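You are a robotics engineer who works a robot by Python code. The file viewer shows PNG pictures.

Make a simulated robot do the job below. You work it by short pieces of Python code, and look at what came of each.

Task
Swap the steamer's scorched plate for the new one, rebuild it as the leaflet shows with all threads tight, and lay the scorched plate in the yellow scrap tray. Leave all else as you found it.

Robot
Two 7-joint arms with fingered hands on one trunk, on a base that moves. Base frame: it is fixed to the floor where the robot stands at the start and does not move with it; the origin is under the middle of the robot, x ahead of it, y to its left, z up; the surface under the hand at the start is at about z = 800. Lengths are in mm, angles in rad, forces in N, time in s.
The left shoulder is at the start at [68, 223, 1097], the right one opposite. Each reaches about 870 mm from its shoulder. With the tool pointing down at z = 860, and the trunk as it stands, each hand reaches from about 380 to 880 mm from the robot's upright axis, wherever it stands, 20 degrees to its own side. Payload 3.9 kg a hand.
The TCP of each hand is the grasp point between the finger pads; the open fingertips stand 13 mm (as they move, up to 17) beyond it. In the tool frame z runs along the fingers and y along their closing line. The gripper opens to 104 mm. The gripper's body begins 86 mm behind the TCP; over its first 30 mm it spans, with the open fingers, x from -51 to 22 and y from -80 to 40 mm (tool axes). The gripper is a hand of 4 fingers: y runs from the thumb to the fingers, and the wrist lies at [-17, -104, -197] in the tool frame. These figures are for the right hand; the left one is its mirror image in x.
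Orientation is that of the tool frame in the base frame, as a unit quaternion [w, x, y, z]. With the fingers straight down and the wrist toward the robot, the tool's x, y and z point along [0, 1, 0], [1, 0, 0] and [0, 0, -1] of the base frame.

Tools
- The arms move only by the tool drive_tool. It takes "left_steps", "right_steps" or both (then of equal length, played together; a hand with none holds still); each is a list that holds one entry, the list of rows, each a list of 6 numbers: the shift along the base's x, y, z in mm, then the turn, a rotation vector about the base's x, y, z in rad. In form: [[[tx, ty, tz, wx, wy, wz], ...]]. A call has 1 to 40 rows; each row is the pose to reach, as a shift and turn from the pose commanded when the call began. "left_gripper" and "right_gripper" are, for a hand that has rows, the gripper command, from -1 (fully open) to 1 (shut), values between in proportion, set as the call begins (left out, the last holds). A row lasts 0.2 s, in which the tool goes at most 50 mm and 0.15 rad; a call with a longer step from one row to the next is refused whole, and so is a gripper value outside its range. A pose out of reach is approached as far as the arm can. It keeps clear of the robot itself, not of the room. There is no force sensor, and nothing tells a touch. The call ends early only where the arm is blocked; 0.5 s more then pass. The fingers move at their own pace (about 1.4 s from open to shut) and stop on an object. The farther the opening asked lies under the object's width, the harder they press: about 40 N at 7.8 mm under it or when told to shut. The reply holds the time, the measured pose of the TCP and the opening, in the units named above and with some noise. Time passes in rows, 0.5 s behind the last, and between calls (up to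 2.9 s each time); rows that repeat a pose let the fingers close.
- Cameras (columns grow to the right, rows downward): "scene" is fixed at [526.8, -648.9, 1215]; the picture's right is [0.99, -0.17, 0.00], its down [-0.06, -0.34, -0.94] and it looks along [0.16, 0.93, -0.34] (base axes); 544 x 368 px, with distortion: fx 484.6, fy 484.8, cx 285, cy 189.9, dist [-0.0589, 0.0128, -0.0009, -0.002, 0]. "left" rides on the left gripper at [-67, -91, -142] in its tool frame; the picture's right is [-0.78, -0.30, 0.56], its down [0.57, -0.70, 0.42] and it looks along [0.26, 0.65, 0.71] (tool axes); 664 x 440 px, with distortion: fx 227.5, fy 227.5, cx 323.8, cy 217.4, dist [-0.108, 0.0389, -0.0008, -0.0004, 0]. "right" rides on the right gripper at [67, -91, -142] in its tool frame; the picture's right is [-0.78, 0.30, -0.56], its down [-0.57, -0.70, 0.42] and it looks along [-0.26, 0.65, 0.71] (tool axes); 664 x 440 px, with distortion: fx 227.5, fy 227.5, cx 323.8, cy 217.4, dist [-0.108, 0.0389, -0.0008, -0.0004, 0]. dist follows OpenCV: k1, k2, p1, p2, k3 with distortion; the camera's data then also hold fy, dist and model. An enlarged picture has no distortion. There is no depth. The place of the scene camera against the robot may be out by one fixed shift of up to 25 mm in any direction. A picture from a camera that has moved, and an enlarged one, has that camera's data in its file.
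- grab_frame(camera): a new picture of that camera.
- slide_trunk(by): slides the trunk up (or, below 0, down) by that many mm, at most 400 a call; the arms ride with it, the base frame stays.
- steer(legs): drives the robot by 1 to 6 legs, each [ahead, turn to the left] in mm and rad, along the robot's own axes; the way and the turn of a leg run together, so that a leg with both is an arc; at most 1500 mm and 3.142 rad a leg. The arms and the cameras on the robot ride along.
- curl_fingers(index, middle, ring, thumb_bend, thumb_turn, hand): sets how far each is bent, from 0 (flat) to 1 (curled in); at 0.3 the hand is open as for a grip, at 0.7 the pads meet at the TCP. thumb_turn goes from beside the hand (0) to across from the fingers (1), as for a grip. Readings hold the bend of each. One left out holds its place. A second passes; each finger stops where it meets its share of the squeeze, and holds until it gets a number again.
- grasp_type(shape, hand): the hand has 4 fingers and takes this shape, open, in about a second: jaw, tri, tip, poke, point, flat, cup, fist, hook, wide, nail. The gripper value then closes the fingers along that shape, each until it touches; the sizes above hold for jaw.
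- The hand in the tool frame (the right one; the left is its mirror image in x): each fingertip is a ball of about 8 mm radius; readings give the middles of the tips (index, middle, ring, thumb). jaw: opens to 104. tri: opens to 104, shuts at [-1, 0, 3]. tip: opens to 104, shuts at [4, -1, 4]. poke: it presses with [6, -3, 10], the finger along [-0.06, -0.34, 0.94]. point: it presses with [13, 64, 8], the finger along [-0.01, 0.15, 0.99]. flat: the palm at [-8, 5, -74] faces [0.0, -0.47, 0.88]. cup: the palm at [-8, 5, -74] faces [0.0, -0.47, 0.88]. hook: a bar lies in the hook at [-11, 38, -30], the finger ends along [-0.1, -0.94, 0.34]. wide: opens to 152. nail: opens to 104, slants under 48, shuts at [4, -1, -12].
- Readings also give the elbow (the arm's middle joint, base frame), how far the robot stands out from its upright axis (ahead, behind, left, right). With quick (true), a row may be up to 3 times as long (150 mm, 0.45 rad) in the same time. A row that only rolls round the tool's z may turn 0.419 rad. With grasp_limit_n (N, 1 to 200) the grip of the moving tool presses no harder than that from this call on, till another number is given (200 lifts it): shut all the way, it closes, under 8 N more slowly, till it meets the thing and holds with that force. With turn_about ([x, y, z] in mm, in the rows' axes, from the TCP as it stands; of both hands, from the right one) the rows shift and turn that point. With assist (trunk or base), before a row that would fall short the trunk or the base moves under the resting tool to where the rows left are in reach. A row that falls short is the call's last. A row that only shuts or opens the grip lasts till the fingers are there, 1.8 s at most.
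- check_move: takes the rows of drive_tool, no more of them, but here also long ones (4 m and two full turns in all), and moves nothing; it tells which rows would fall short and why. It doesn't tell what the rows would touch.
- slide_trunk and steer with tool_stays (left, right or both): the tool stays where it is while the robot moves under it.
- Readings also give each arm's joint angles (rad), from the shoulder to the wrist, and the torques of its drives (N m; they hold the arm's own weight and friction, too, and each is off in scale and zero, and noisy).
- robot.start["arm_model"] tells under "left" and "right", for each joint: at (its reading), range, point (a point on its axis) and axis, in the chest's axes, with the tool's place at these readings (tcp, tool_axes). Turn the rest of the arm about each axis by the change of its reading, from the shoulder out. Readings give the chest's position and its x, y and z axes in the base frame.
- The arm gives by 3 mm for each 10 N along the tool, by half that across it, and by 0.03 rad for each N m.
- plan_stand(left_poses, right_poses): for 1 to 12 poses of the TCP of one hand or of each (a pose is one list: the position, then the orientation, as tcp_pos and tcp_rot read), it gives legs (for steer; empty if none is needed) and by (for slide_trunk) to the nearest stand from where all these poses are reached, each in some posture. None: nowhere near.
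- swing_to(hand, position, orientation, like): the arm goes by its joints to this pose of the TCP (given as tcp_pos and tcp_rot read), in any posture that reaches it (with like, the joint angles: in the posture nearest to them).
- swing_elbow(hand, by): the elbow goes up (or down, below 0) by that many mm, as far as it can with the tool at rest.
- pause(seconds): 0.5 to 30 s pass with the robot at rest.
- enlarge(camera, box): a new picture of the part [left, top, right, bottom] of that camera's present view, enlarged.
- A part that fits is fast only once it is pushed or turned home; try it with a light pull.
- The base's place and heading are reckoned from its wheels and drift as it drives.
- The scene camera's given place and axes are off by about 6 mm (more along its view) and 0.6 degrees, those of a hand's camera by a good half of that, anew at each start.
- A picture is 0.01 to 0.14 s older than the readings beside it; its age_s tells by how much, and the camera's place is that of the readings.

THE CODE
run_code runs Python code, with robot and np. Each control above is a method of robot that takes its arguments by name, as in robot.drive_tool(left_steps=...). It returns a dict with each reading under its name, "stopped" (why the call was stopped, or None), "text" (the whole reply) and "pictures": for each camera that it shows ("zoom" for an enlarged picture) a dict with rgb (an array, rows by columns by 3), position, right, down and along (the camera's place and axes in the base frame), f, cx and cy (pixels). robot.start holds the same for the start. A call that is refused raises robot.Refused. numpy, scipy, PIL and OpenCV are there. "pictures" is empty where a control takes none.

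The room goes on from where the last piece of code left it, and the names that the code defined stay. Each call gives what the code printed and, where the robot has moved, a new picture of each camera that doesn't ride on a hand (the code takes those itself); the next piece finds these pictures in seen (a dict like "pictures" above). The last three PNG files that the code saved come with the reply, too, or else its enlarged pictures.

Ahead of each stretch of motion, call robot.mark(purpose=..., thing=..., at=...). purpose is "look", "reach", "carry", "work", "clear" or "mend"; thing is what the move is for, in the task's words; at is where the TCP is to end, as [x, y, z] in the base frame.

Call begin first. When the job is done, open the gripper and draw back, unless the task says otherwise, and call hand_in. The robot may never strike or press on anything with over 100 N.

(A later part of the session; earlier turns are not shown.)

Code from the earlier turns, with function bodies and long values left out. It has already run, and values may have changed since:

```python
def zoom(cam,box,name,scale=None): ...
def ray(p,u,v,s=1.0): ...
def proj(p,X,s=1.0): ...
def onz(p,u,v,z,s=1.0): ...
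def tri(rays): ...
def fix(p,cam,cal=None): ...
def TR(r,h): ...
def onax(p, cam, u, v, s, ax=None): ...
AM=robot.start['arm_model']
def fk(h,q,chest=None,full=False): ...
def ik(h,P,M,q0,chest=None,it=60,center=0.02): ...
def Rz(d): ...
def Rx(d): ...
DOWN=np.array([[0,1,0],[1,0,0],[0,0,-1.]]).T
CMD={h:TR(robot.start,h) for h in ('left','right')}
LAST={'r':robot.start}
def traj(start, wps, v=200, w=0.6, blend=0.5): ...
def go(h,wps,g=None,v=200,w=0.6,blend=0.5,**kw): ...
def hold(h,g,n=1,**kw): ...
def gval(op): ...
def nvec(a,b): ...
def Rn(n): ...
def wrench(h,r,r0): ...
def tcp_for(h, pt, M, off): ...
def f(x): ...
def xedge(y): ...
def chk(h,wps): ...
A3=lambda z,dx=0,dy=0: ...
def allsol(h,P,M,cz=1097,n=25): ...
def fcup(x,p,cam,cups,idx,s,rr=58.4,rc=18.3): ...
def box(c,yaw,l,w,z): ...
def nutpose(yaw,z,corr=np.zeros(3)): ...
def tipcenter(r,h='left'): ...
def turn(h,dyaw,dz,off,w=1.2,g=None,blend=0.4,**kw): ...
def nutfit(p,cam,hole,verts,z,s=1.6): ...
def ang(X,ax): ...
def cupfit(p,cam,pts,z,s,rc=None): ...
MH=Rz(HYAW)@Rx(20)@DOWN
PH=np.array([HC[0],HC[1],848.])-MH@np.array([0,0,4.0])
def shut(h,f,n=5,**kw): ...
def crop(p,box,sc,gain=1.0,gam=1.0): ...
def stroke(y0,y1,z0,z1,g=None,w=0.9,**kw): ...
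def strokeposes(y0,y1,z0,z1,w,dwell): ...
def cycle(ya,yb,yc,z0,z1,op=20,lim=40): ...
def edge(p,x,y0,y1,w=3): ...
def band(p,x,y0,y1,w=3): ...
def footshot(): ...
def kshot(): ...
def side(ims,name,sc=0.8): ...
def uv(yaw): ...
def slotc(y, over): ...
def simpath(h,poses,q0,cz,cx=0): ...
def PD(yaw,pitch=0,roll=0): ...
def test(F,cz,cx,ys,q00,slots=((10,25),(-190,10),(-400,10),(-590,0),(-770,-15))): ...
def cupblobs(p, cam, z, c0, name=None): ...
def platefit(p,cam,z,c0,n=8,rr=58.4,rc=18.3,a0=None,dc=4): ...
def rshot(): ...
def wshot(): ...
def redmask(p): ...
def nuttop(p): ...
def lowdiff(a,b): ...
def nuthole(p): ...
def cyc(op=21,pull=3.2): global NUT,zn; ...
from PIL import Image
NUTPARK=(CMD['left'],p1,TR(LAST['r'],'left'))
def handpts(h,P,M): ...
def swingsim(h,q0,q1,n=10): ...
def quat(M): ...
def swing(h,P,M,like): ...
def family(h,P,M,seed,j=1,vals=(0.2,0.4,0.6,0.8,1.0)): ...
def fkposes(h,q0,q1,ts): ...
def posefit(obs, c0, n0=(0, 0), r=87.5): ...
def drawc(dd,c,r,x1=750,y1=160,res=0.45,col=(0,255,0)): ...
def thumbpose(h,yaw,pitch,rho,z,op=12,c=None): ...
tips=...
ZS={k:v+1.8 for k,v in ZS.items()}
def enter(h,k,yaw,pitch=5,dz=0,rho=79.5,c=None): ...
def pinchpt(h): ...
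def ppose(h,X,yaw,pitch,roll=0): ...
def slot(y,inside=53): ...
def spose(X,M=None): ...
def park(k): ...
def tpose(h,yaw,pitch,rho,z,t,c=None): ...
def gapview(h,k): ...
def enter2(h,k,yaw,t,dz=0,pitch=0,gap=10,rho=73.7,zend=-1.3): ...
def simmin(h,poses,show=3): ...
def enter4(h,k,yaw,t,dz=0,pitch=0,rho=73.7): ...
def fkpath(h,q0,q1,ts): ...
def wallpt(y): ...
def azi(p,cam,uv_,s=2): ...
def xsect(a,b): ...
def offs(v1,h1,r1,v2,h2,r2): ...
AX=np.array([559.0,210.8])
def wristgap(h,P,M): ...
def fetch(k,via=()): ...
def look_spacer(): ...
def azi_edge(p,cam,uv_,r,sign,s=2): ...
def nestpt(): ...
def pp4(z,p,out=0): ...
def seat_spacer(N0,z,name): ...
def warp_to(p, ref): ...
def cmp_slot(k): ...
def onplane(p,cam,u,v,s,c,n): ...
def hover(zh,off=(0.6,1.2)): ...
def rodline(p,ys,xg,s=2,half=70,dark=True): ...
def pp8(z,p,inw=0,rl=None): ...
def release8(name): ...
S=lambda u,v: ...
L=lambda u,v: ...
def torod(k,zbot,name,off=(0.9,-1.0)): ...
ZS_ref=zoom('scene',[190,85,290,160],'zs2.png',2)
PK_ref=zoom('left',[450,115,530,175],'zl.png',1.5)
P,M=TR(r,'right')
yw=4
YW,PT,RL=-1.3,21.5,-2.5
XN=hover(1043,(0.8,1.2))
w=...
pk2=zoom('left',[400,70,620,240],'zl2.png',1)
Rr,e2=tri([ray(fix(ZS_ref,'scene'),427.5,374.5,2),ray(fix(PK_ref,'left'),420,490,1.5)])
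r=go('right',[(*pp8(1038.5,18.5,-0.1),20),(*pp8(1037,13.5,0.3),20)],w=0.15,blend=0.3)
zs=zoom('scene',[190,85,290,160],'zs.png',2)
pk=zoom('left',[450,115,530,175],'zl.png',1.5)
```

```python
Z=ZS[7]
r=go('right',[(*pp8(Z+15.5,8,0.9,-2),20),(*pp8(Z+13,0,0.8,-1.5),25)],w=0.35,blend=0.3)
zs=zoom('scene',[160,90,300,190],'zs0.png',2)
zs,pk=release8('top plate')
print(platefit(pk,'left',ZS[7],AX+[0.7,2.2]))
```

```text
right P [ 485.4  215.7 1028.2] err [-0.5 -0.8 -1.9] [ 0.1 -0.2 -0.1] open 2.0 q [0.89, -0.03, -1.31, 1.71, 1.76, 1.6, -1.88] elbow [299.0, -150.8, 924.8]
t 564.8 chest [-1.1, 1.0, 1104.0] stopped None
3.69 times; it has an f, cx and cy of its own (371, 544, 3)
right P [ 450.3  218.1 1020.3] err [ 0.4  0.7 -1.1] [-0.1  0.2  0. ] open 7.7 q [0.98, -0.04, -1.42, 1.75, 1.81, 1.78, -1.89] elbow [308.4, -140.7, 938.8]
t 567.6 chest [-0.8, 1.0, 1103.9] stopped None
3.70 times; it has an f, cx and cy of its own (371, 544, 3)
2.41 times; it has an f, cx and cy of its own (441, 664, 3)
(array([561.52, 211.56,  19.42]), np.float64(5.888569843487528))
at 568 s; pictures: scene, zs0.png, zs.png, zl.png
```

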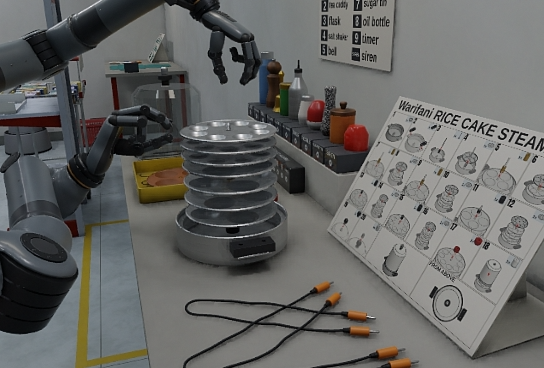

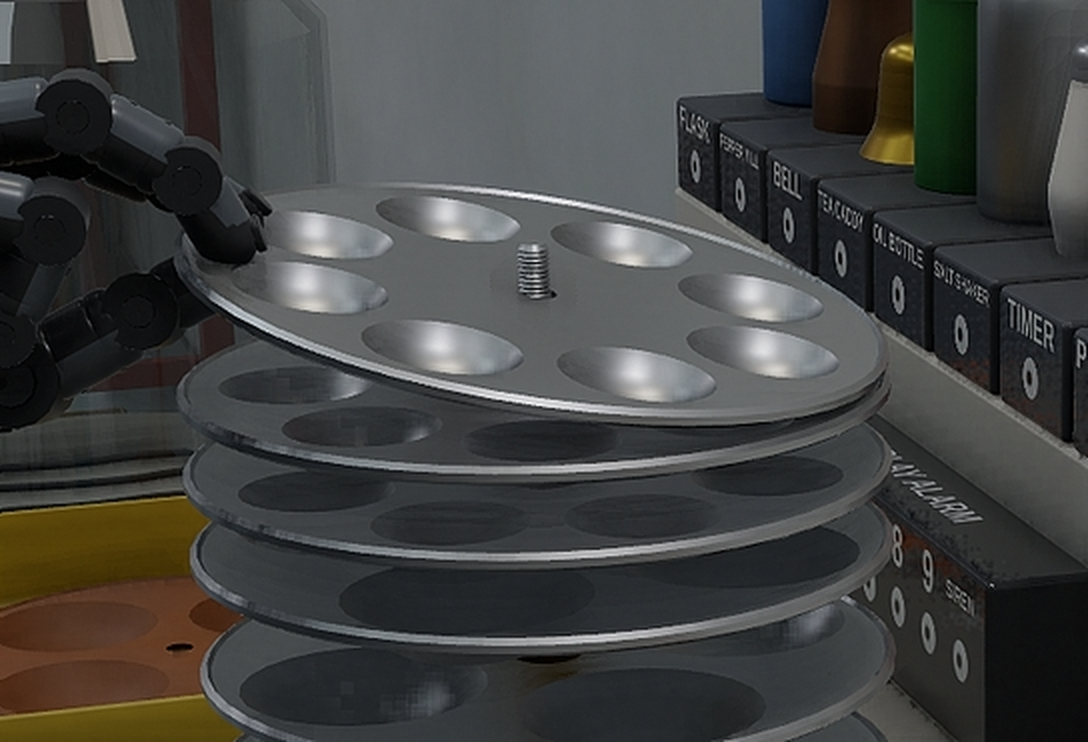

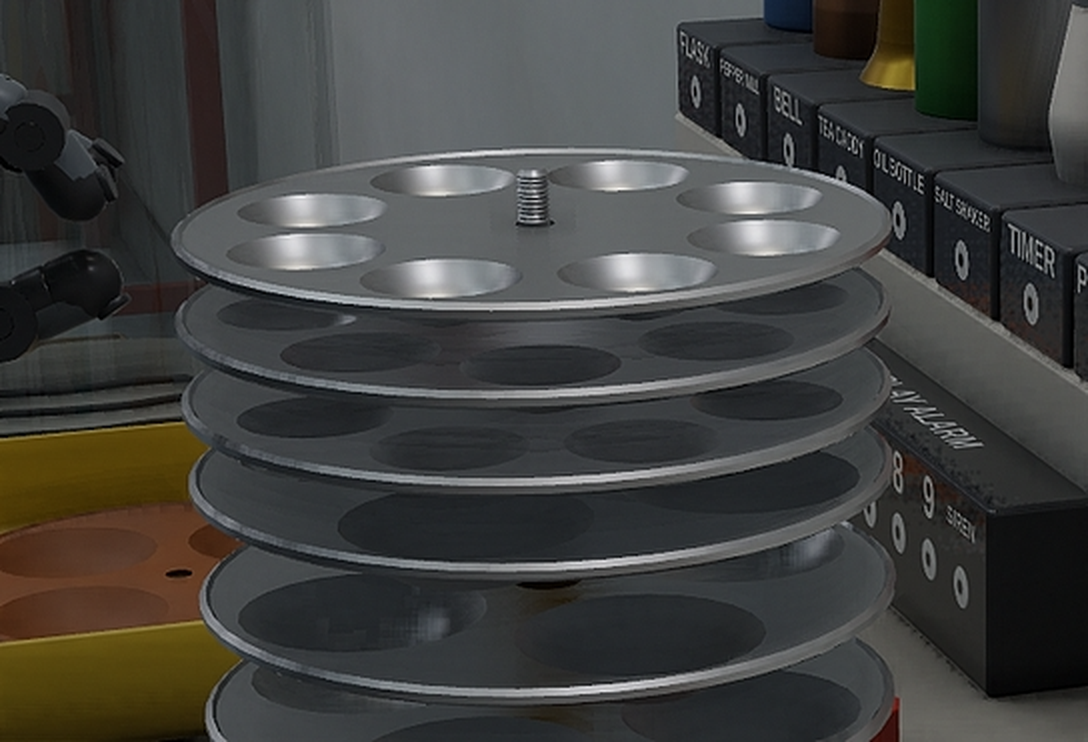

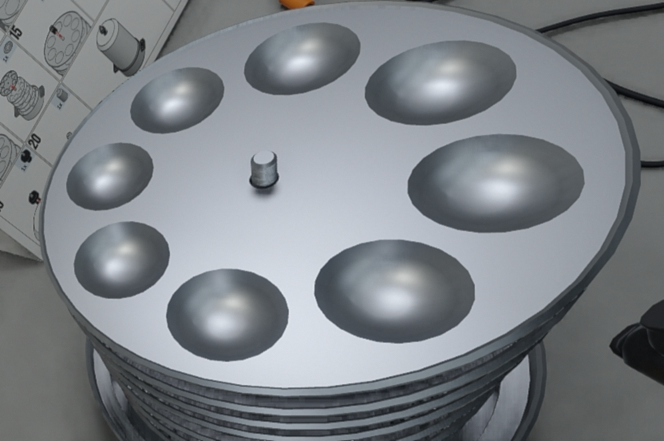

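```python
PH2=PH+[-5.8,0,0]; ch=LAST['r']['chest position']
qH,e,a=ik('right',PH2,MH,[0.6,1.1,-0.4,2.0,1.0,-1.1,0.7],ch); print('handle',qH.round(2),e,a)
PA=PH2-MH[:,2]*110; qA,e,a=ik('right',PA,MH,qH,ch); print('above',PA,qA.round(2),e,a)
q0=np.array(LAST['r']['right_joint angles'])
for X,yaw,pit in (([440,0,1030],0,-10),([470,-100,1030],10,-15),([480,-60,1030],20,-20)):
    P0,M0=ppose('right',X,yaw,pit); qs,e,a=ik('right',P0,M0,q0,ch); print('start',X,qs.round(2),e)
    P1=np.array([590,-20,1010.]); q1,e,a=ik('right',P1,MH,qA,ch); print('end',q1.round(2),e)
    swingsim('right',qs,q1,8)
```

```text
handle [ 0.84  0.48 -0.94  1.79  0.57 -1.2   1.18] 6.487375805200672e-13 1.1939061800018915e-15
above [592.04  49.07 955.12] [ 1.01  0.65 -0.84  1.91  0.83 -1.31  1.18] 3.1934924115609293e-13 9.11301630378043e-16
start [440, 0, 1030] [ 0.15  0.5  -1.04  2.49  1.71  1.17 -2.04] 37.388761094449904
end [ 1.05  0.89 -0.75  2.01  1.07 -1.3   1.13] 3.694822225952521e-13
0.0 [453.   1. 988.] lo [229. -49. 883.] hi [ 469.   85. 1077.] elb [ 130. -337.  836.]
0.1 [ 455.   63. 1033.] lo [279. -31. 881.] hi [ 467.   89. 1109.] elb [ 164. -348.  851.]
0.2 [ 440.  118. 1047.] lo [285. -35. 889.] hi [ 458.  131. 1123.] elb [ 197. -357.  870.]
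0.4 [ 427.  153. 1032.] lo [292. -53. 908.] hi [ 454.  170. 1119.] elb [ 226. -365.  893.]
0.5 [ 430.  161. 1000.] lo [313. -78. 940.] hi [ 472.  190. 1094.] elb [ 253. -372.  920.]
0.6 [454. 143. 970.] lo [ 341. -103.  925.] hi [ 518.  186. 1057.] elb [ 275. -378.  949.]
0.8 [494. 103. 956.] lo [ 376. -124.  928.] hi [ 579.  154. 1067.] elb [ 294. -382.  981.]
0.9 [544.  47. 967.] lo [ 420. -133.  955.] hi [ 640.   93. 1122.] elb [ 307. -386. 1015.]
1.0 [ 591.  -21. 1003.] lo [ 460. -132.  991.] hi [ 678.    3. 1182.] elb [ 317. -389. 1049.]
start [470, -100, 1030] [ 0.21  1.42 -0.63  2.49  2.29  1.25 -1.46] 177.74247145542478
end [ 1.05  0.89 -0.75  2.01  1.07 -1.3   1.13] 3.694822225952521e-13
0.0 [ 549. -250.  970.] lo [ 315. -282.  887.] hi [ 572. -150. 1065.] elb [ 127. -504. 1044.]
0.1 [ 569. -163. 1010.] lo [ 357. -248.  904.] hi [ 589. -124. 1097.] elb [ 148. -497. 1032.]
0.2 [ 564.  -87. 1033.] lo [ 375. -230.  928.] hi [ 596.  -70. 1117.] elb [ 171. -488. 1024.]
0.4 [ 549.  -29. 1037.] lo [ 371. -224.  958.] hi [ 593.   -7. 1123.] elb [ 195. -477. 1019.]
0.5 [ 536.    7. 1025.] lo [ 377. -219.  974.] hi [ 593.   38. 1113.] elb [ 221. -463. 1017.]
0.6 [ 534.   22. 1007.] lo [ 391. -210.  967.] hi [ 611.   62. 1092.] elb [ 246. -448. 1019.]
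0.8 [544.  20. 993.] lo [ 412. -195.  968.] hi [ 635.   65. 1106.] elb [ 271. -430. 1026.]
0.9 [565.   4. 990.] lo [ 441. -169.  979.] hi [ 661.   44. 1143.] elb [ 295. -411. 1036.]
1.0 [ 591.  -21. 1003.] lo [ 460. -132.  991.] hi [ 678.    3. 1182.] elb [ 317. -389. 1049.]
start [480, -60, 1030] [ 0.27  1.31 -0.55  2.49  2.52  1.   -1.52] 144.13191283026893
end [ 1.05  0.89 -0.75  2.01  1.07 -1.3   1.13] 3.694822225952521e-13
0.0 [ 558. -171.  975.] lo [ 321. -236.  919.] hi [ 585. -107. 1071.] elb [ 144. -495. 1021.]
0.1 [ 564.  -99. 1022.] lo [ 360. -210.  932.] hi [ 595.  -83. 1108.] elb [ 165. -487. 1015.]
0.2 [ 549.  -39. 1047.] lo [ 362. -207.  953.] hi [ 589.  -21. 1132.] elb [ 187. -478. 1011.]
0.4 [ 529.    5. 1050.] lo [ 362. -206.  979.] hi [ 578.   28. 1137.] elb [ 210. -467. 1010.]
0.5 [ 516.   30. 1036.] lo [ 371. -205.  986.] hi [ 582.   63. 1124.] elb [ 232. -454. 1012.]
0.6 [ 517.   37. 1015.] lo [ 387. -200.  977.] hi [ 599.   79. 1099.] elb [ 255. -440. 1017.]
0.8 [532.  29. 998.] lo [ 409. -188.  975.] hi [ 625.   75. 1117.] elb [ 277. -425. 1025.]
0.9 [559.   8. 993.] lo [ 438. -165.  981.] hi [ 655.   49. 1148.] elb [ 298. -408. 1035.]
1.0 [ 591.  -21. 1003.] lo [ 460. -132.  991.] hi [ 678.    3. 1182.] elb [ 317. -389. 1049.]
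at 568 s; pictures: none, as the robot has not moved
```

```python
def pathq(h,wps,q0,v=220):
    t=traj(CMD[h],wps,v); q=np.array(q0)
    for P,M in t: q,e,a=ik(h,P,M,q,ch,it=16,center=0.01)
    return q,e
for X,yaw,pit,P1 in (([520,-150,960],0,-8,[595,-60,990.]),([560,-130,990],5,-12,[595,-40,985.]),([500,-200,960],0,0,[595,-60,990.])):
    w=[ppose('right',[430,150,1010],0,3),ppose('right',[440,0,985],0,3),ppose('right',X,yaw,pit)]
    qs,e=pathq('right',w,q0); print('start',X,qs.round(2),e,[round(wristgap('right',*x[:2])) for x in w])
    q1,e,a=ik('right',np.array(P1),MH,qA,ch); print('end',q1.round(2),e)
    swingsim('right',qs,q1,8)
```

```text
start [520, -150, 960] [ 0.16  1.06 -0.83  2.45  1.8   1.21 -1.39] 2.2737367544323206e-13 [175, 176, 151]
end [ 0.95  0.96 -0.69  2.03  1.09 -1.26  1.05] 3.595093471822542e-13
0.0 [ 518. -150.  952.] lo [ 302. -201.  831.] hi [ 531.  -65. 1035.] elb [ 128. -462.  942.]
0.1 [529. -77. 986.] lo [ 343. -174.  850.] hi [ 547.  -57. 1064.] elb [ 152. -459.  946.]
0.2 [526. -17. 999.] lo [ 347. -174.  876.] hi [ 556.   -2. 1081.] elb [ 176. -454.  952.]
0.4 [519.  23. 995.] lo [ 351. -181.  908.] hi [ 560.   45. 1082.] elb [ 199. -449.  961.]
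0.5 [518.  41. 981.] lo [ 363. -189.  929.] hi [ 571.   73. 1068.] elb [ 221. -443.  972.]
0.6 [527.  38. 965.] lo [ 383. -195.  925.] hi [ 600.   79. 1050.] elb [ 242. -436.  986.]
0.8 [546.  17. 958.] lo [ 408. -195.  931.] hi [ 633.   62. 1070.] elb [ 261. -429. 1001.]
0.9 [570. -17. 963.] lo [ 441. -188.  951.] hi [ 664.   23. 1115.] elb [ 279. -421. 1018.]
1.0 [596. -61. 983.] lo [ 465. -172.  971.] hi [ 683.  -37. 1162.] elb [ 294. -412. 1037.]
start [560, -130, 990] [ 0.29  1.07 -0.72  2.43  2.1   1.07 -1.45] 4.556346636343676e-13 [175, 176, 156]
end [ 0.97  0.91 -0.73  2.02  1.05 -1.26  1.08] 2.428351918216984e-13
0.0 [ 558. -130.  982.] lo [ 336. -193.  876.] hi [ 573.  -60. 1068.] elb [ 160. -463.  957.]
0.1 [ 558.  -61. 1020.] lo [ 372. -167.  894.] hi [ 581.  -48. 1100.] elb [ 180. -457.  960.]
0.2 [ 543.   -4. 1035.] lo [ 365. -169.  916.] hi [ 577.   11. 1116.] elb [ 200. -451.  966.]
0.4 [ 528.   35. 1029.] lo [ 364. -174.  944.] hi [ 571.   56. 1115.] elb [ 220. -444.  973.]
0.5 [ 520.   53. 1011.] lo [ 372. -180.  959.] hi [ 578.   85. 1099.] elb [ 238. -436.  982.]
0.6 [524.  52. 988.] lo [ 387. -185.  948.] hi [ 601.   93. 1073.] elb [ 256. -428.  992.]
0.8 [541.  33. 972.] lo [ 410. -183.  947.] hi [ 631.   79. 1084.] elb [ 273. -419. 1004.]
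0.9 [567.   1. 967.] lo [ 441. -172.  956.] hi [ 662.   41. 1120.] elb [ 289. -410. 1018.]
1.0 [596. -41. 978.] lo [ 465. -152.  966.] hi [ 683.  -17. 1157.] elb [ 303. -400. 1033.]
start [500, -200, 960] [ 0.05  1.18 -0.84  2.41  1.55  1.31 -1.16] 1.6077746776921858e-13 [175, 176, 151]
end [ 0.95  0.96 -0.69  2.03  1.09 -1.26  1.05] 3.595093471822542e-13
0.0 [ 498. -200.  952.] lo [ 301. -251.  802.] hi [ 511. -115. 1027.] elb [ 101. -481.  967.]
0.1 [ 520. -123.  971.] lo [ 342. -220.  825.] hi [ 534. -102. 1048.] elb [ 127. -476.  965.]
0.2 [527. -60. 977.] lo [ 349. -214.  854.] hi [ 556.  -44. 1059.] elb [ 153. -470.  966.]
0.4 [530. -16. 971.] lo [ 356. -215.  890.] hi [ 572.    7. 1058.] elb [ 179. -463.  970.]
0.5 [534.   7. 960.] lo [ 370. -216.  909.] hi [ 587.   39. 1048.] elb [ 205. -455.  978.]
0.6 [545.  10. 951.] lo [ 391. -215.  911.] hi [ 618.   50. 1035.] elb [ 229. -446.  988.]
0.8 [560.  -2. 949.] lo [ 416. -208.  923.] hi [ 647.   40. 1063.] elb [ 253. -436. 1002.]
0.9 [579. -27. 959.] lo [ 447. -193.  948.] hi [ 671.   10. 1112.] elb [ 275. -424. 1018.]
1.0 [596. -61. 983.] lo [ 465. -172.  971.] hi [ 683.  -37. 1162.] elb [ 294. -412. 1037.]
at 568 s; pictures: none, as the robot has not moved
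```

```python
robot.mark(purpose='reach',thing='pot handle',at=[*map(float,PH2)])
w=[ppose('right',[432,150,1010],0,3),ppose('right',[450,0,985],0,3),ppose('right',[500,-200,960],0,0)]
assert chk('right',w)
r=go('right',w,g=gval(60),v=240)
qs=np.array(r['right_joint angles']); P1=np.array([595,-60,990.]); q1,e,a=ik('right',P1,MH,qA,r['chest position']); swingsim('right',qs,q1,8)
```

```text
every row is in reach
right P [ 497.3 -199.8  958. ] err [-0.2 -0.8 -0.5] [ 0.1  0.  -0.1] open 62.0 q [0.62, 1.35, -1.42, 2.43, 1.72, 1.66, -1.14] elbow [185.5, -485.6, 1044.9]
t 570.6 chest [1.0, 1.2, 1102.7] stopped None
0.0 [ 497. -201.  953.] lo [ 300. -252.  803.] hi [ 510. -114. 1028.] elb [ 184. -488. 1041.]
0.1 [ 516. -109.  977.] lo [ 343. -208.  827.] hi [ 531.  -92. 1052.] elb [ 198. -480. 1037.]
0.2 [516. -34. 987.] lo [ 342. -196.  857.] hi [ 545.  -20. 1067.] elb [ 213. -473. 1033.]
0.4 [512.  16. 983.] lo [ 349. -192.  895.] hi [ 553.   38. 1069.] elb [ 228. -464. 1032.]
0.5 [514.  41. 971.] lo [ 363. -192.  919.] hi [ 568.   73. 1058.] elb [ 242. -455. 1031.]
0.6 [527.  41. 960.] lo [ 383. -192.  919.] hi [ 599.   83. 1044.] elb [ 256. -445. 1031.]
0.8 [548.  22. 957.] lo [ 408. -190.  930.] hi [ 634.   67. 1070.] elb [ 269. -435. 1032.]
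0.9 [573. -14. 965.] lo [ 440. -183.  952.] hi [ 666.   26. 1117.] elb [ 282. -424. 1035.]
1.0 [594. -61. 984.] lo [ 463. -172.  972.] hi [ 681.  -37. 1164.] elb [ 294. -413. 1038.]
at 571 s; pictures: scene
```

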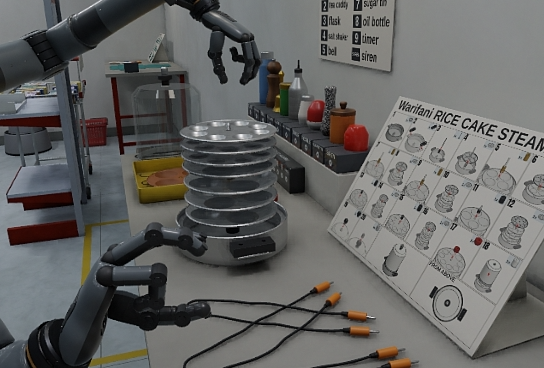

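```python
P1=np.array([595,-95,990.]); q1,e,a=ik('right',P1,MH,qA,r['chest position']); swingsim('right',qs,q1,4)
try:
    r=swing('right',P1,MH,q1)
except robot.Refused as ex:
    print('refused',ex)
```

```text
0.0 [ 497. -201.  953.] lo [ 300. -252.  803.] hi [ 510. -114. 1028.] elb [ 184. -488. 1041.]
0.2 [520. -44. 986.] lo [ 345. -203.  858.] hi [ 549.  -29. 1067.] elb [ 208. -476. 1036.]
0.5 [523.  22. 972.] lo [ 367. -206.  920.] hi [ 574.   55. 1060.] elb [ 232. -462. 1034.]
0.8 [555.  -4. 959.] lo [ 411. -213.  931.] hi [ 640.   40. 1070.] elb [ 254. -448. 1036.]
1.0 [594. -96. 984.] lo [ 463. -207.  972.] hi [ 681.  -72. 1164.] elb [ 275. -432. 1040.]
right P [595.5 -95.3 991. ] err [ 0.5 -0.3  1. ] [-0.2 -0.   0.1] open 62.0 q [0.87, 1.03, -0.61, 2.05, 1.14, -1.25, 0.97] elbow [276.0, -428.1, 1042.7]
t 575.1 chest [-0.5, 0.2, 1102.9] stopped None
clock: 575.1
at 575 s; pictures: scene
```

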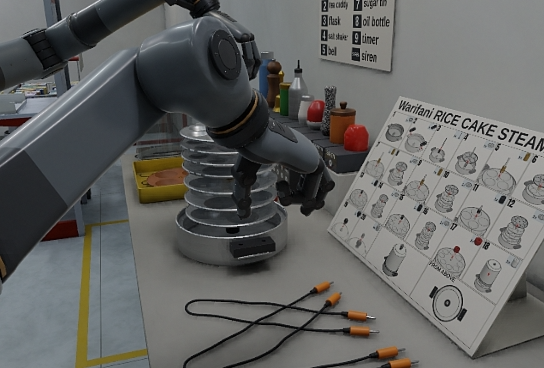

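```python
zs=zoom('scene',[215,222,295,272],'zs.png',2)
pr=robot.grab_frame(camera='right')['pictures']['right']; Image.fromarray(pr['rgb']).resize((1328,880),Image.LANCZOS).save('r.png')
print(proj(fix(pr,'right'),PH2))
```

```text
6.79 times; it has an f, cx and cy of its own (371, 544, 3)
[[181.3  240.36]]
at 575 s; pictures: zs.png, r.png
```

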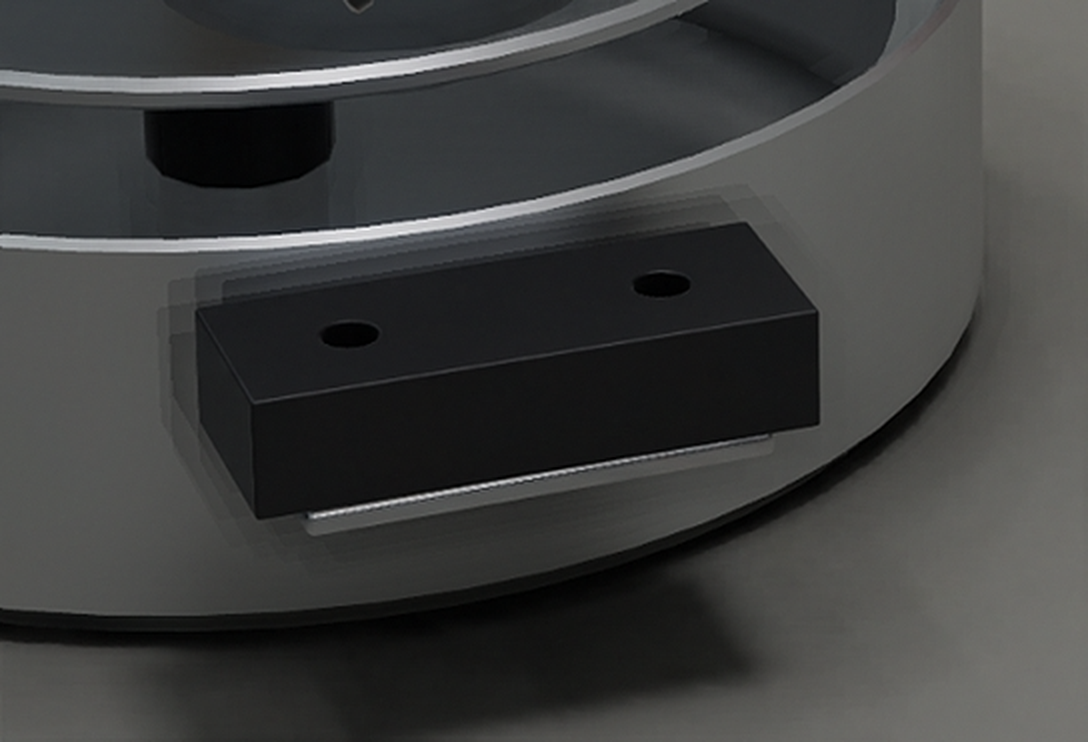

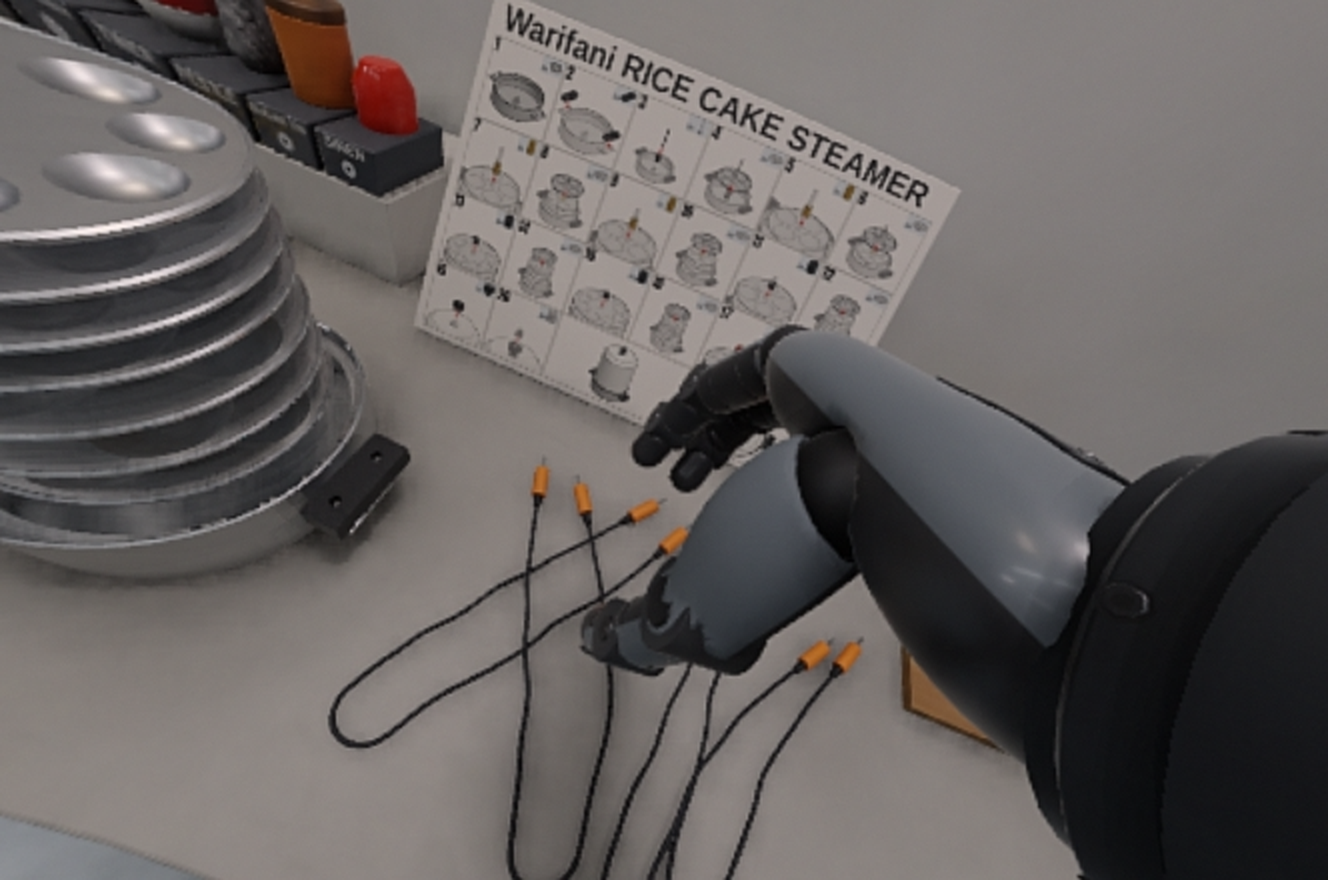

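```python
pz=zoom('right',[135,205,225,285],'zr.png',2)
for a in [(350,334),(661,284)]: print(onz(fix(zs,'scene'),*a,853.5,2))
for a in [(196,310),(254,403),(818,310),(746,221)]: print(onz(fix(zs,'scene'),*a,853.5,2))
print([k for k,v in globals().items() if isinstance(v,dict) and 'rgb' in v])
```

```text
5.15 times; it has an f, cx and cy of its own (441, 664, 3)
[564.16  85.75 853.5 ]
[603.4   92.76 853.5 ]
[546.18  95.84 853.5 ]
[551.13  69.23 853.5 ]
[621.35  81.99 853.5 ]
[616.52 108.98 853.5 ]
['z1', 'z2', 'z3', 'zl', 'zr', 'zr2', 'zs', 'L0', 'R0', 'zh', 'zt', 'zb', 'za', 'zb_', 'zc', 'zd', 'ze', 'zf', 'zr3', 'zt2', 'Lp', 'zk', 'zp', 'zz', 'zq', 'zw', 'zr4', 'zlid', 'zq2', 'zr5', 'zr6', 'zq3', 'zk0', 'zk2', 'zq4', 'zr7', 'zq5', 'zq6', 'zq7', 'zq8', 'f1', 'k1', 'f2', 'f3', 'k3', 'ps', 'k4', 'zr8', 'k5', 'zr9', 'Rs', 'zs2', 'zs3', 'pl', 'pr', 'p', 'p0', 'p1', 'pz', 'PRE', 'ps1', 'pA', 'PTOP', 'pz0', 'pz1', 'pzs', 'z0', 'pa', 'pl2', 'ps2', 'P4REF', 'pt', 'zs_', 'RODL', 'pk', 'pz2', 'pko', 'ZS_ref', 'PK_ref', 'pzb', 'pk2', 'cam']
at 575 s; pictures: zr.png
```

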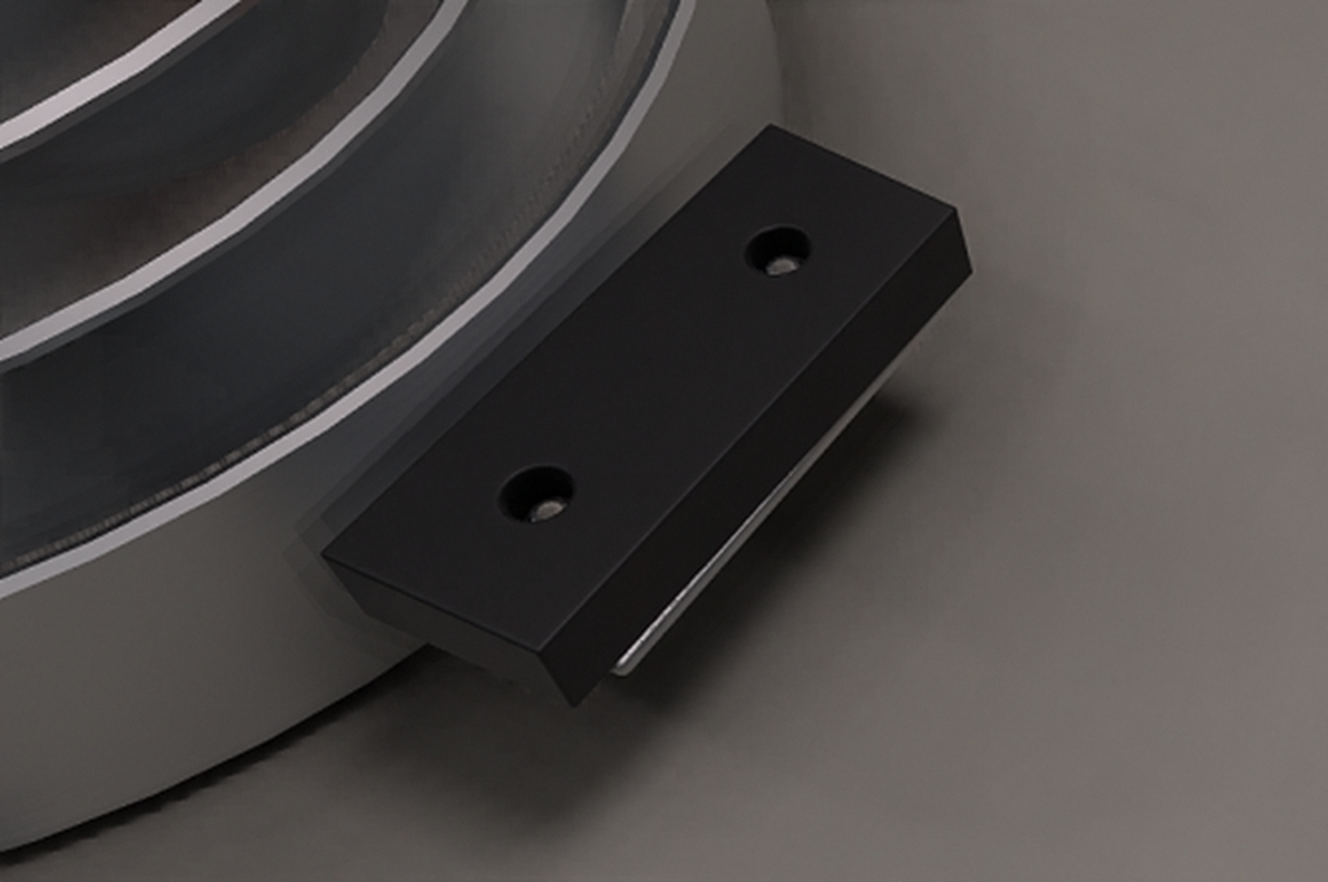

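```python
HANDLE0=(zs,pz)
MH2=Rz(10.4)@Rx(20)@DOWN; PH3=np.array([584.2,86.6,851.8])
w=[(PH3-MH2[:,2]*90,MH2),(PH3-MH2[:,2]*25,MH2,150),(PH3,MH2,60)]
assert chk('right',w)
r=go('right',w,g=gval(92),v=200,blend=0.4); print(r['right_fingertips'],tips('right'))
zs=zoom('scene',[190,190,320,280],'zs.png',2); pz=zoom('right',[200,170,420,380],'zr.png',1.5)
```

```text
every row is in reach
right P [583.3  86.3 852. ] err [-0.9 -0.3  0.2] [0.  0.1 0.1] open 92.1 q [0.92, 0.56, -1.04, 1.82, 0.61, -1.15, 1.3] elbow [323.0, -317.1, 974.3]
t 577.6 chest [-0.5, 0.2, 1103.0] stopped None
[[11.9, 54.1, 4.1], [-10.6, 54.1, 3.8], [-30.6, -7.0, -53.6], [0.1, -55.0, 3.0]] [[634.21 108.51 852.18]
 [638.07  87.62 844.76]
 [585.01  38.7  891.88]
 [529.01  77.41 849.26]]
4.11 times; it has an f, cx and cy of its own (371, 544, 3)
1.97 times; it has an f, cx and cy of its own (441, 664, 3)
at 578 s; pictures: scene, zs.png, zr.png
```

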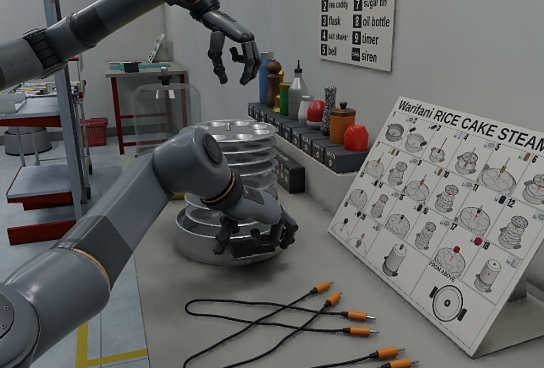

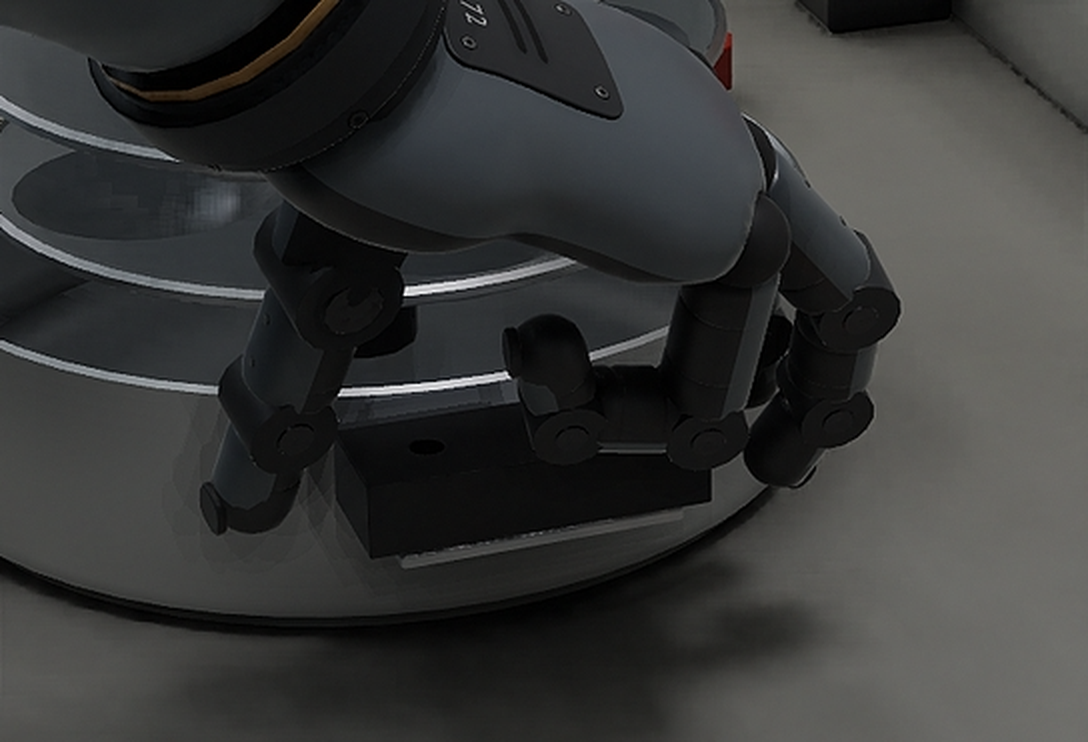

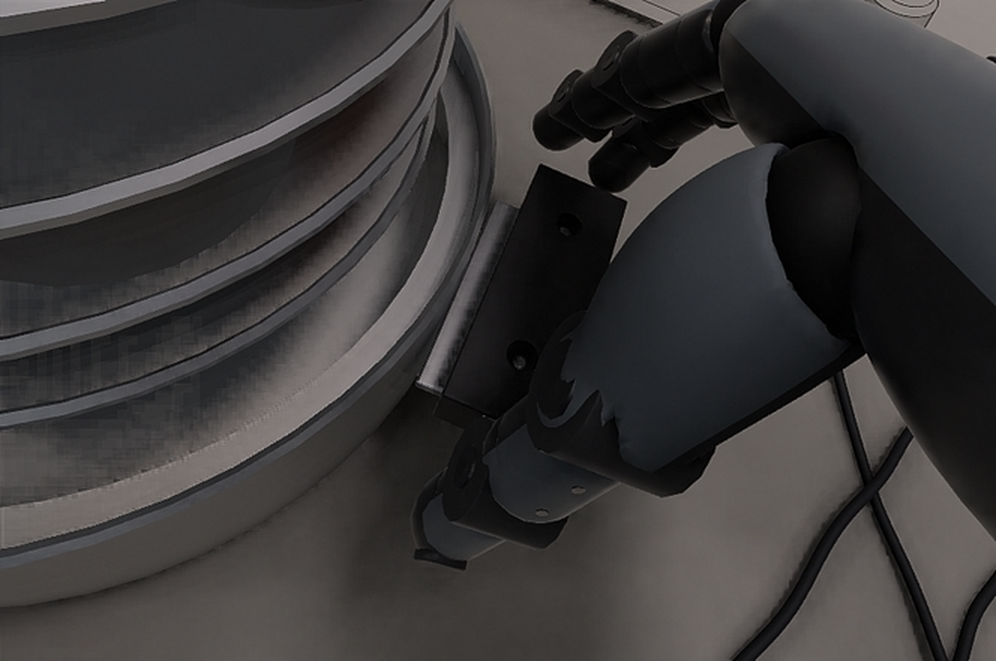

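```python
PN,MN=NUTPARK[0]; PN=PN+[0.8,1.3,-0.8]
robot.mark(purpose='reach',thing='red nut',at=[*map(float,PN)])
w=[(PN+[0,0,60],MN),(PN,MN,70)]; assert chk('left',w)
r=go('left',w,g=gval(44),v=220,blend=0.4); print(r['left_fingertips'], TR(r,'right')[0])
p0=NUTPARK[1]; p=robot.enlarge(camera='left',box=[270,170,430,310])['pictures']['zoom']; print(p0['f'],p0['cx'],p0['cy'],p['f'],p['cx'],p['cy'])
Image.fromarray(np.concatenate([p0['rgb'],warp_to(p,p0)],1)).save('zl1.png')
```

```text
every row is in reach
left P [659.3 404.7 815.6] err [-1.5  1.4 -1. ] [0.2 0.1 0. ] open 42.7 q [0.62, 1.17, -0.6, 1.47, 1.33, -0.92, -0.07] elbow [213.8, 467.0, 1026.0]
t 580.5 chest [-0.7, 0.1, 1102.3] stopped None
[[-8.3, 30.6, 4.3], [11.8, 29.3, 4.3], [29.6, -6.9, -53.5], [-0.1, -29.9, 2.7]] [583.6  86.2 851.9]
748.3 293.3 91.1 690.1 247.5 147.6
at 580 s; pictures: scene, zl1.png
```

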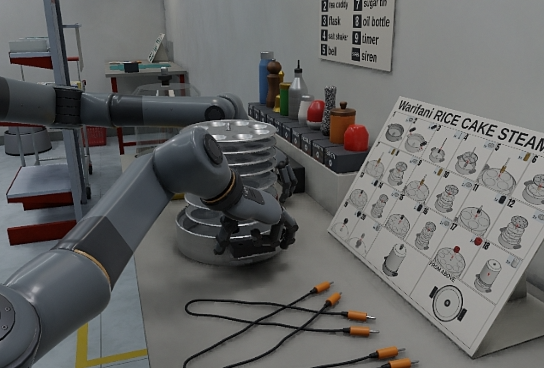

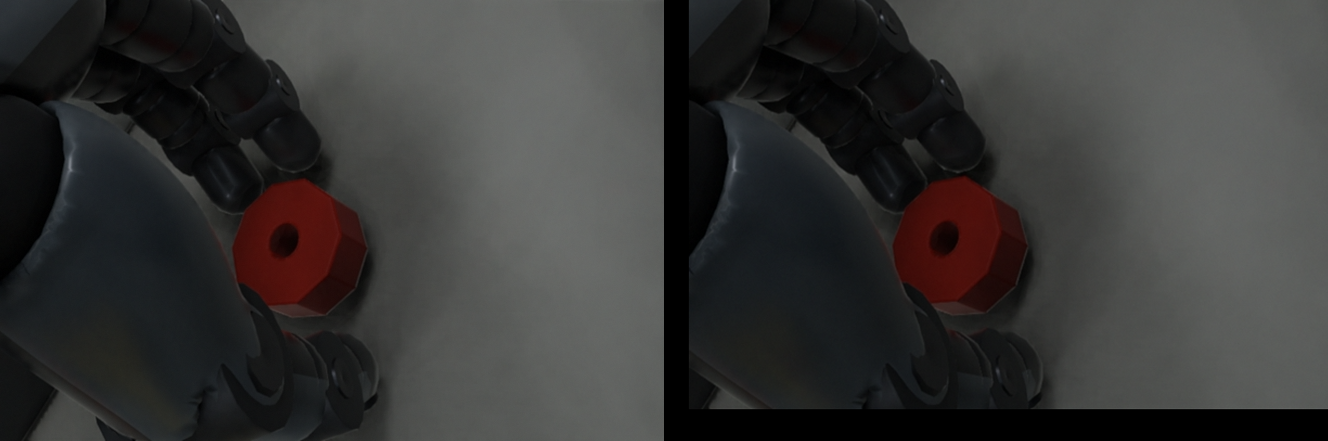

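```python
q=np.array([0.9,1.35,-0.48,2.14,1.38,-1.38,0.62])
for seq in (range(-20,121,20),range(-20,-101,-20)):
    qq=q.copy()
    for y in seq:
        P,M=nutpose(y,1040); qq,e,a=ik('left',P,M,qq,ch,it=30,center=0.01); pts=fk('left',qq,ch,True)[2]
        print(y,qq.round(2),'%.1f'%e,'elb',pts[3].round(0),'wr',pts[5].round(0),'cam',(P+M@[-67,-91,-142]).round(0))
print(AM['left']['range']); print(fk('right',r['right_joint angles'],ch,True)[2].round(0))
```

```text
-20 [ 0.88  1.36 -0.5   2.16  1.35 -1.34  0.63] 0.0 elb [ 220.  479. 1111.] wr [ 467.  261. 1237.] cam [ 450.  178. 1182.]
0 [ 0.98  1.35 -0.63  2.21  1.18 -1.49  1.04] 0.0 elb [ 232.  473. 1119.] wr [ 455.  226. 1237.] cam [ 468.  143. 1182.]
20 [ 1.14  1.31 -0.8   2.2   1.1  -1.68  1.41] 0.0 elb [ 253.  459. 1134.] wr [ 456.  190. 1237.] cam [ 497.  116. 1182.]
40 [ 1.37  1.27 -1.04  2.15  1.16 -1.83  1.78] 0.0 elb [ 273.  440. 1165.] wr [ 469.  156. 1237.] cam [ 533.  100. 1182.]
60 [ 1.66  1.22 -1.35  2.06  1.35 -1.91  2.14] 0.0 elb [ 286.  413. 1212.] wr [ 493.  129. 1237.] cam [ 573.   98. 1182.]
80 [ 1.94  1.12 -1.66  1.91  1.61 -1.91  2.45] 0.0 elb [ 293.  375. 1261.] wr [ 526.  111. 1237.] cam [ 610.  110. 1182.]
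100 [ 2.13  0.98 -1.9   1.73  1.89 -1.88  2.69] 0.0 elb [ 298.  331. 1296.] wr [ 562.  106. 1237.] cam [ 642.  133. 1182.]
120 [ 2.23  0.83 -2.09  1.53  2.18 -1.87  2.87] 0.0 elb [ 302.  288. 1314.] wr [ 598.  113. 1237.] cam [ 663.  166. 1182.]
-20 [ 0.88  1.36 -0.5   2.16  1.35 -1.34  0.63] 0.0 elb [ 220.  479. 1111.] wr [ 467.  261. 1237.] cam [ 450.  178. 1182.]
-40 [ 0.87  1.35 -0.44  2.06  1.58 -1.29  0.19] 0.0 elb [ 221.  478. 1107.] wr [ 489.  290. 1237.] cam [ 446.  217. 1182.]
-60 [ 0.91  1.27 -0.42  1.91  1.79 -1.38 -0.23] 0.0 elb [ 238.  469. 1099.] wr [ 520.  309. 1236.] cam [ 455.  255. 1182.]
-80 [ 0.99  1.18 -0.45  1.74  1.94 -1.54 -0.6 ] 0.0 elb [ 263.  451. 1096.] wr [ 556.  316. 1236.] cam [ 476.  288. 1182.]
-100 [ 1.11  1.11 -0.54  1.57  2.06 -1.72 -0.93] 0.0 elb [ 288.  431. 1107.] wr [ 592.  311. 1236.] cam [ 508.  312. 1182.]
[[-1.15192, 2.96706], [-0.40143, 2.56563], [-2.56563, 2.56563], [0.03491, 2.51327], [-2.86234, 2.86234], [-2.00713, 2.00713], [-3.00197, 3.00197]]
[[  69. -153. 1104.]
 [  85. -220. 1112.]
 [ 152. -256. 1070.]
 [ 323. -314.  974.]
 [ 379. -216.  975.]
 [ 495.  -14. 1034.]
 [ 525.    7.  992.]]
at 580 s; pictures: none, as the robot has not moved
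```

```python
r=hold('left',gval(21),3,quiet=True); print(r['left_opening'],r['left_fingertips'],tipcenter(r))
robot.mark(purpose='carry',thing='red nut',at=[*map(float,AX),1042.])
top=nutpose(45,1054.5,np.array([0.6,-0.6,0]))
w=[(PN+[0,0,35],MN,90),(np.array([635,392,1040.]),Rz(0)@DOWN),(top[0]+[15,70,28],Rz(30)@DOWN),(top[0]+[0,0,14],top[1]),(*top,50)]
assert chk('left',w)
r=go('left',w,v=220); print(r['left_fingertips'],tipcenter(r),TR(r,'right')[0])
zs=zoom('scene',[195,90,265,140],'zs.png',2); pz=zoom('left',[285,205,385,295],'zl.png',2)
```

```text
22.8 [[-8.5, 22.2, 3.6], [10.9, 18.6, 3.0], [29.4, -6.7, -62.4], [0.1, -18.6, 1.2]] (array([-2.17,  2.23,  0.  ]), np.float64(20.951003237257503), np.float64(2.6))
every row is in reach
left P [ 560.6  209.4 1055.8] err [-0.1 -0.2  1.3] [-0.2  0.1  0.1] open 23.5 q [1.41, 1.23, -1.03, 2.11, 1.19, -1.91, 1.84] elbow [285.2, 431.5, 1169.7]
t 586.1 chest [-0.3, -0.2, 1102.9] stopped None
[[-8.5, 22.2, 3.6], [10.6, 19.0, 3.7], [30.2, -3.5, -64.1], [0.1, -18.6, 1.2]] (array([-2.02,  2.26,  0.  ]), np.float64(20.966653663347234), np.float64(2.8333333333333335)) [583.4  86.4 851.8]
7.39 times; it has an f, cx and cy of its own (371, 544, 3)
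4.80 times; it has an f, cx and cy of its own (441, 664, 3)
at 586 s; pictures: scene, zs.png, zl.png
```

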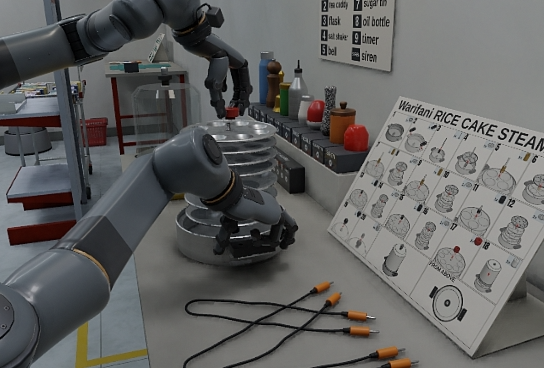

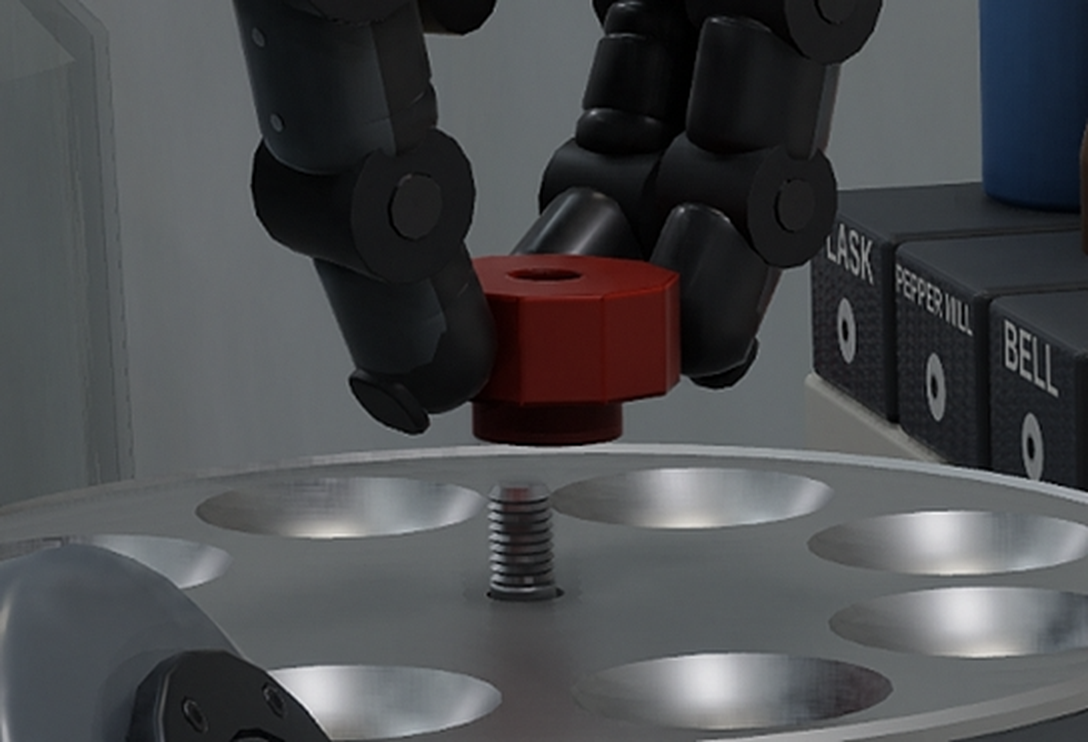

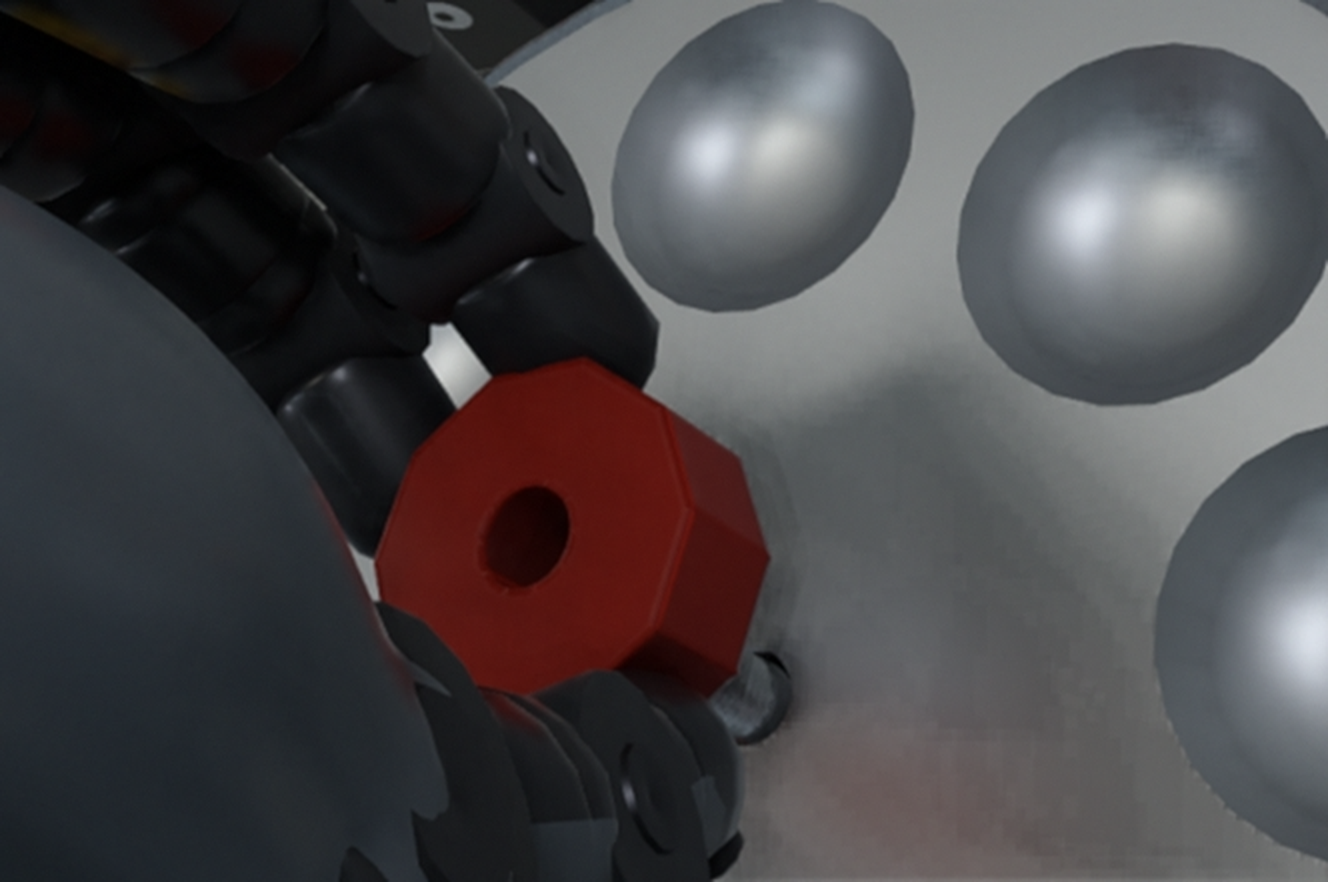

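```python
Hh,e=tri([ray(fix(zs,'scene'),544,274,2),ray(fix(pz,'left'),526,538,2)]); Rr,e2=tri([ray(fix(zs,'scene'),525,594,2),ray(fix(pz,'left'),750,698,2)]); print(Hh,e,Rr,e2,Rr-Hh)
print(onax(zs,'scene',547.5,432,2),onax(zs,'scene',544,274,2),onax(zs,'scene',519,485,2),onax(zs,'scene',525,594,2))
P,M=TR(r,'left'); print('hole in tool',M.T@(Hh-P), 'tipcenter->',P+M@tipcenter(r)[0])
print(platefit(robot.enlarge(camera='left',box=[250,130,470,330])['pictures']['zoom'],'left',1018.4,AX))
```

```text
[ 564.1   211.79 1057.06] [0.5, 0.5] [ 560.21  210.63 1018.8 ] [0.4, 0.4] [ -3.89  -1.16 -38.26]
[   4.24 1038.35] [   4.55 1057.25] [   0.6  1032.04] [   0.79 1018.76]
hole in tool [-0.79  4.16 -1.27] tipcenter-> [ 563.63  209.57 1055.79]
(array([560.62, 212.  ,  19.94]), np.float64(3.393372593728492))
at 586 s; pictures: 919_zoom.png
```

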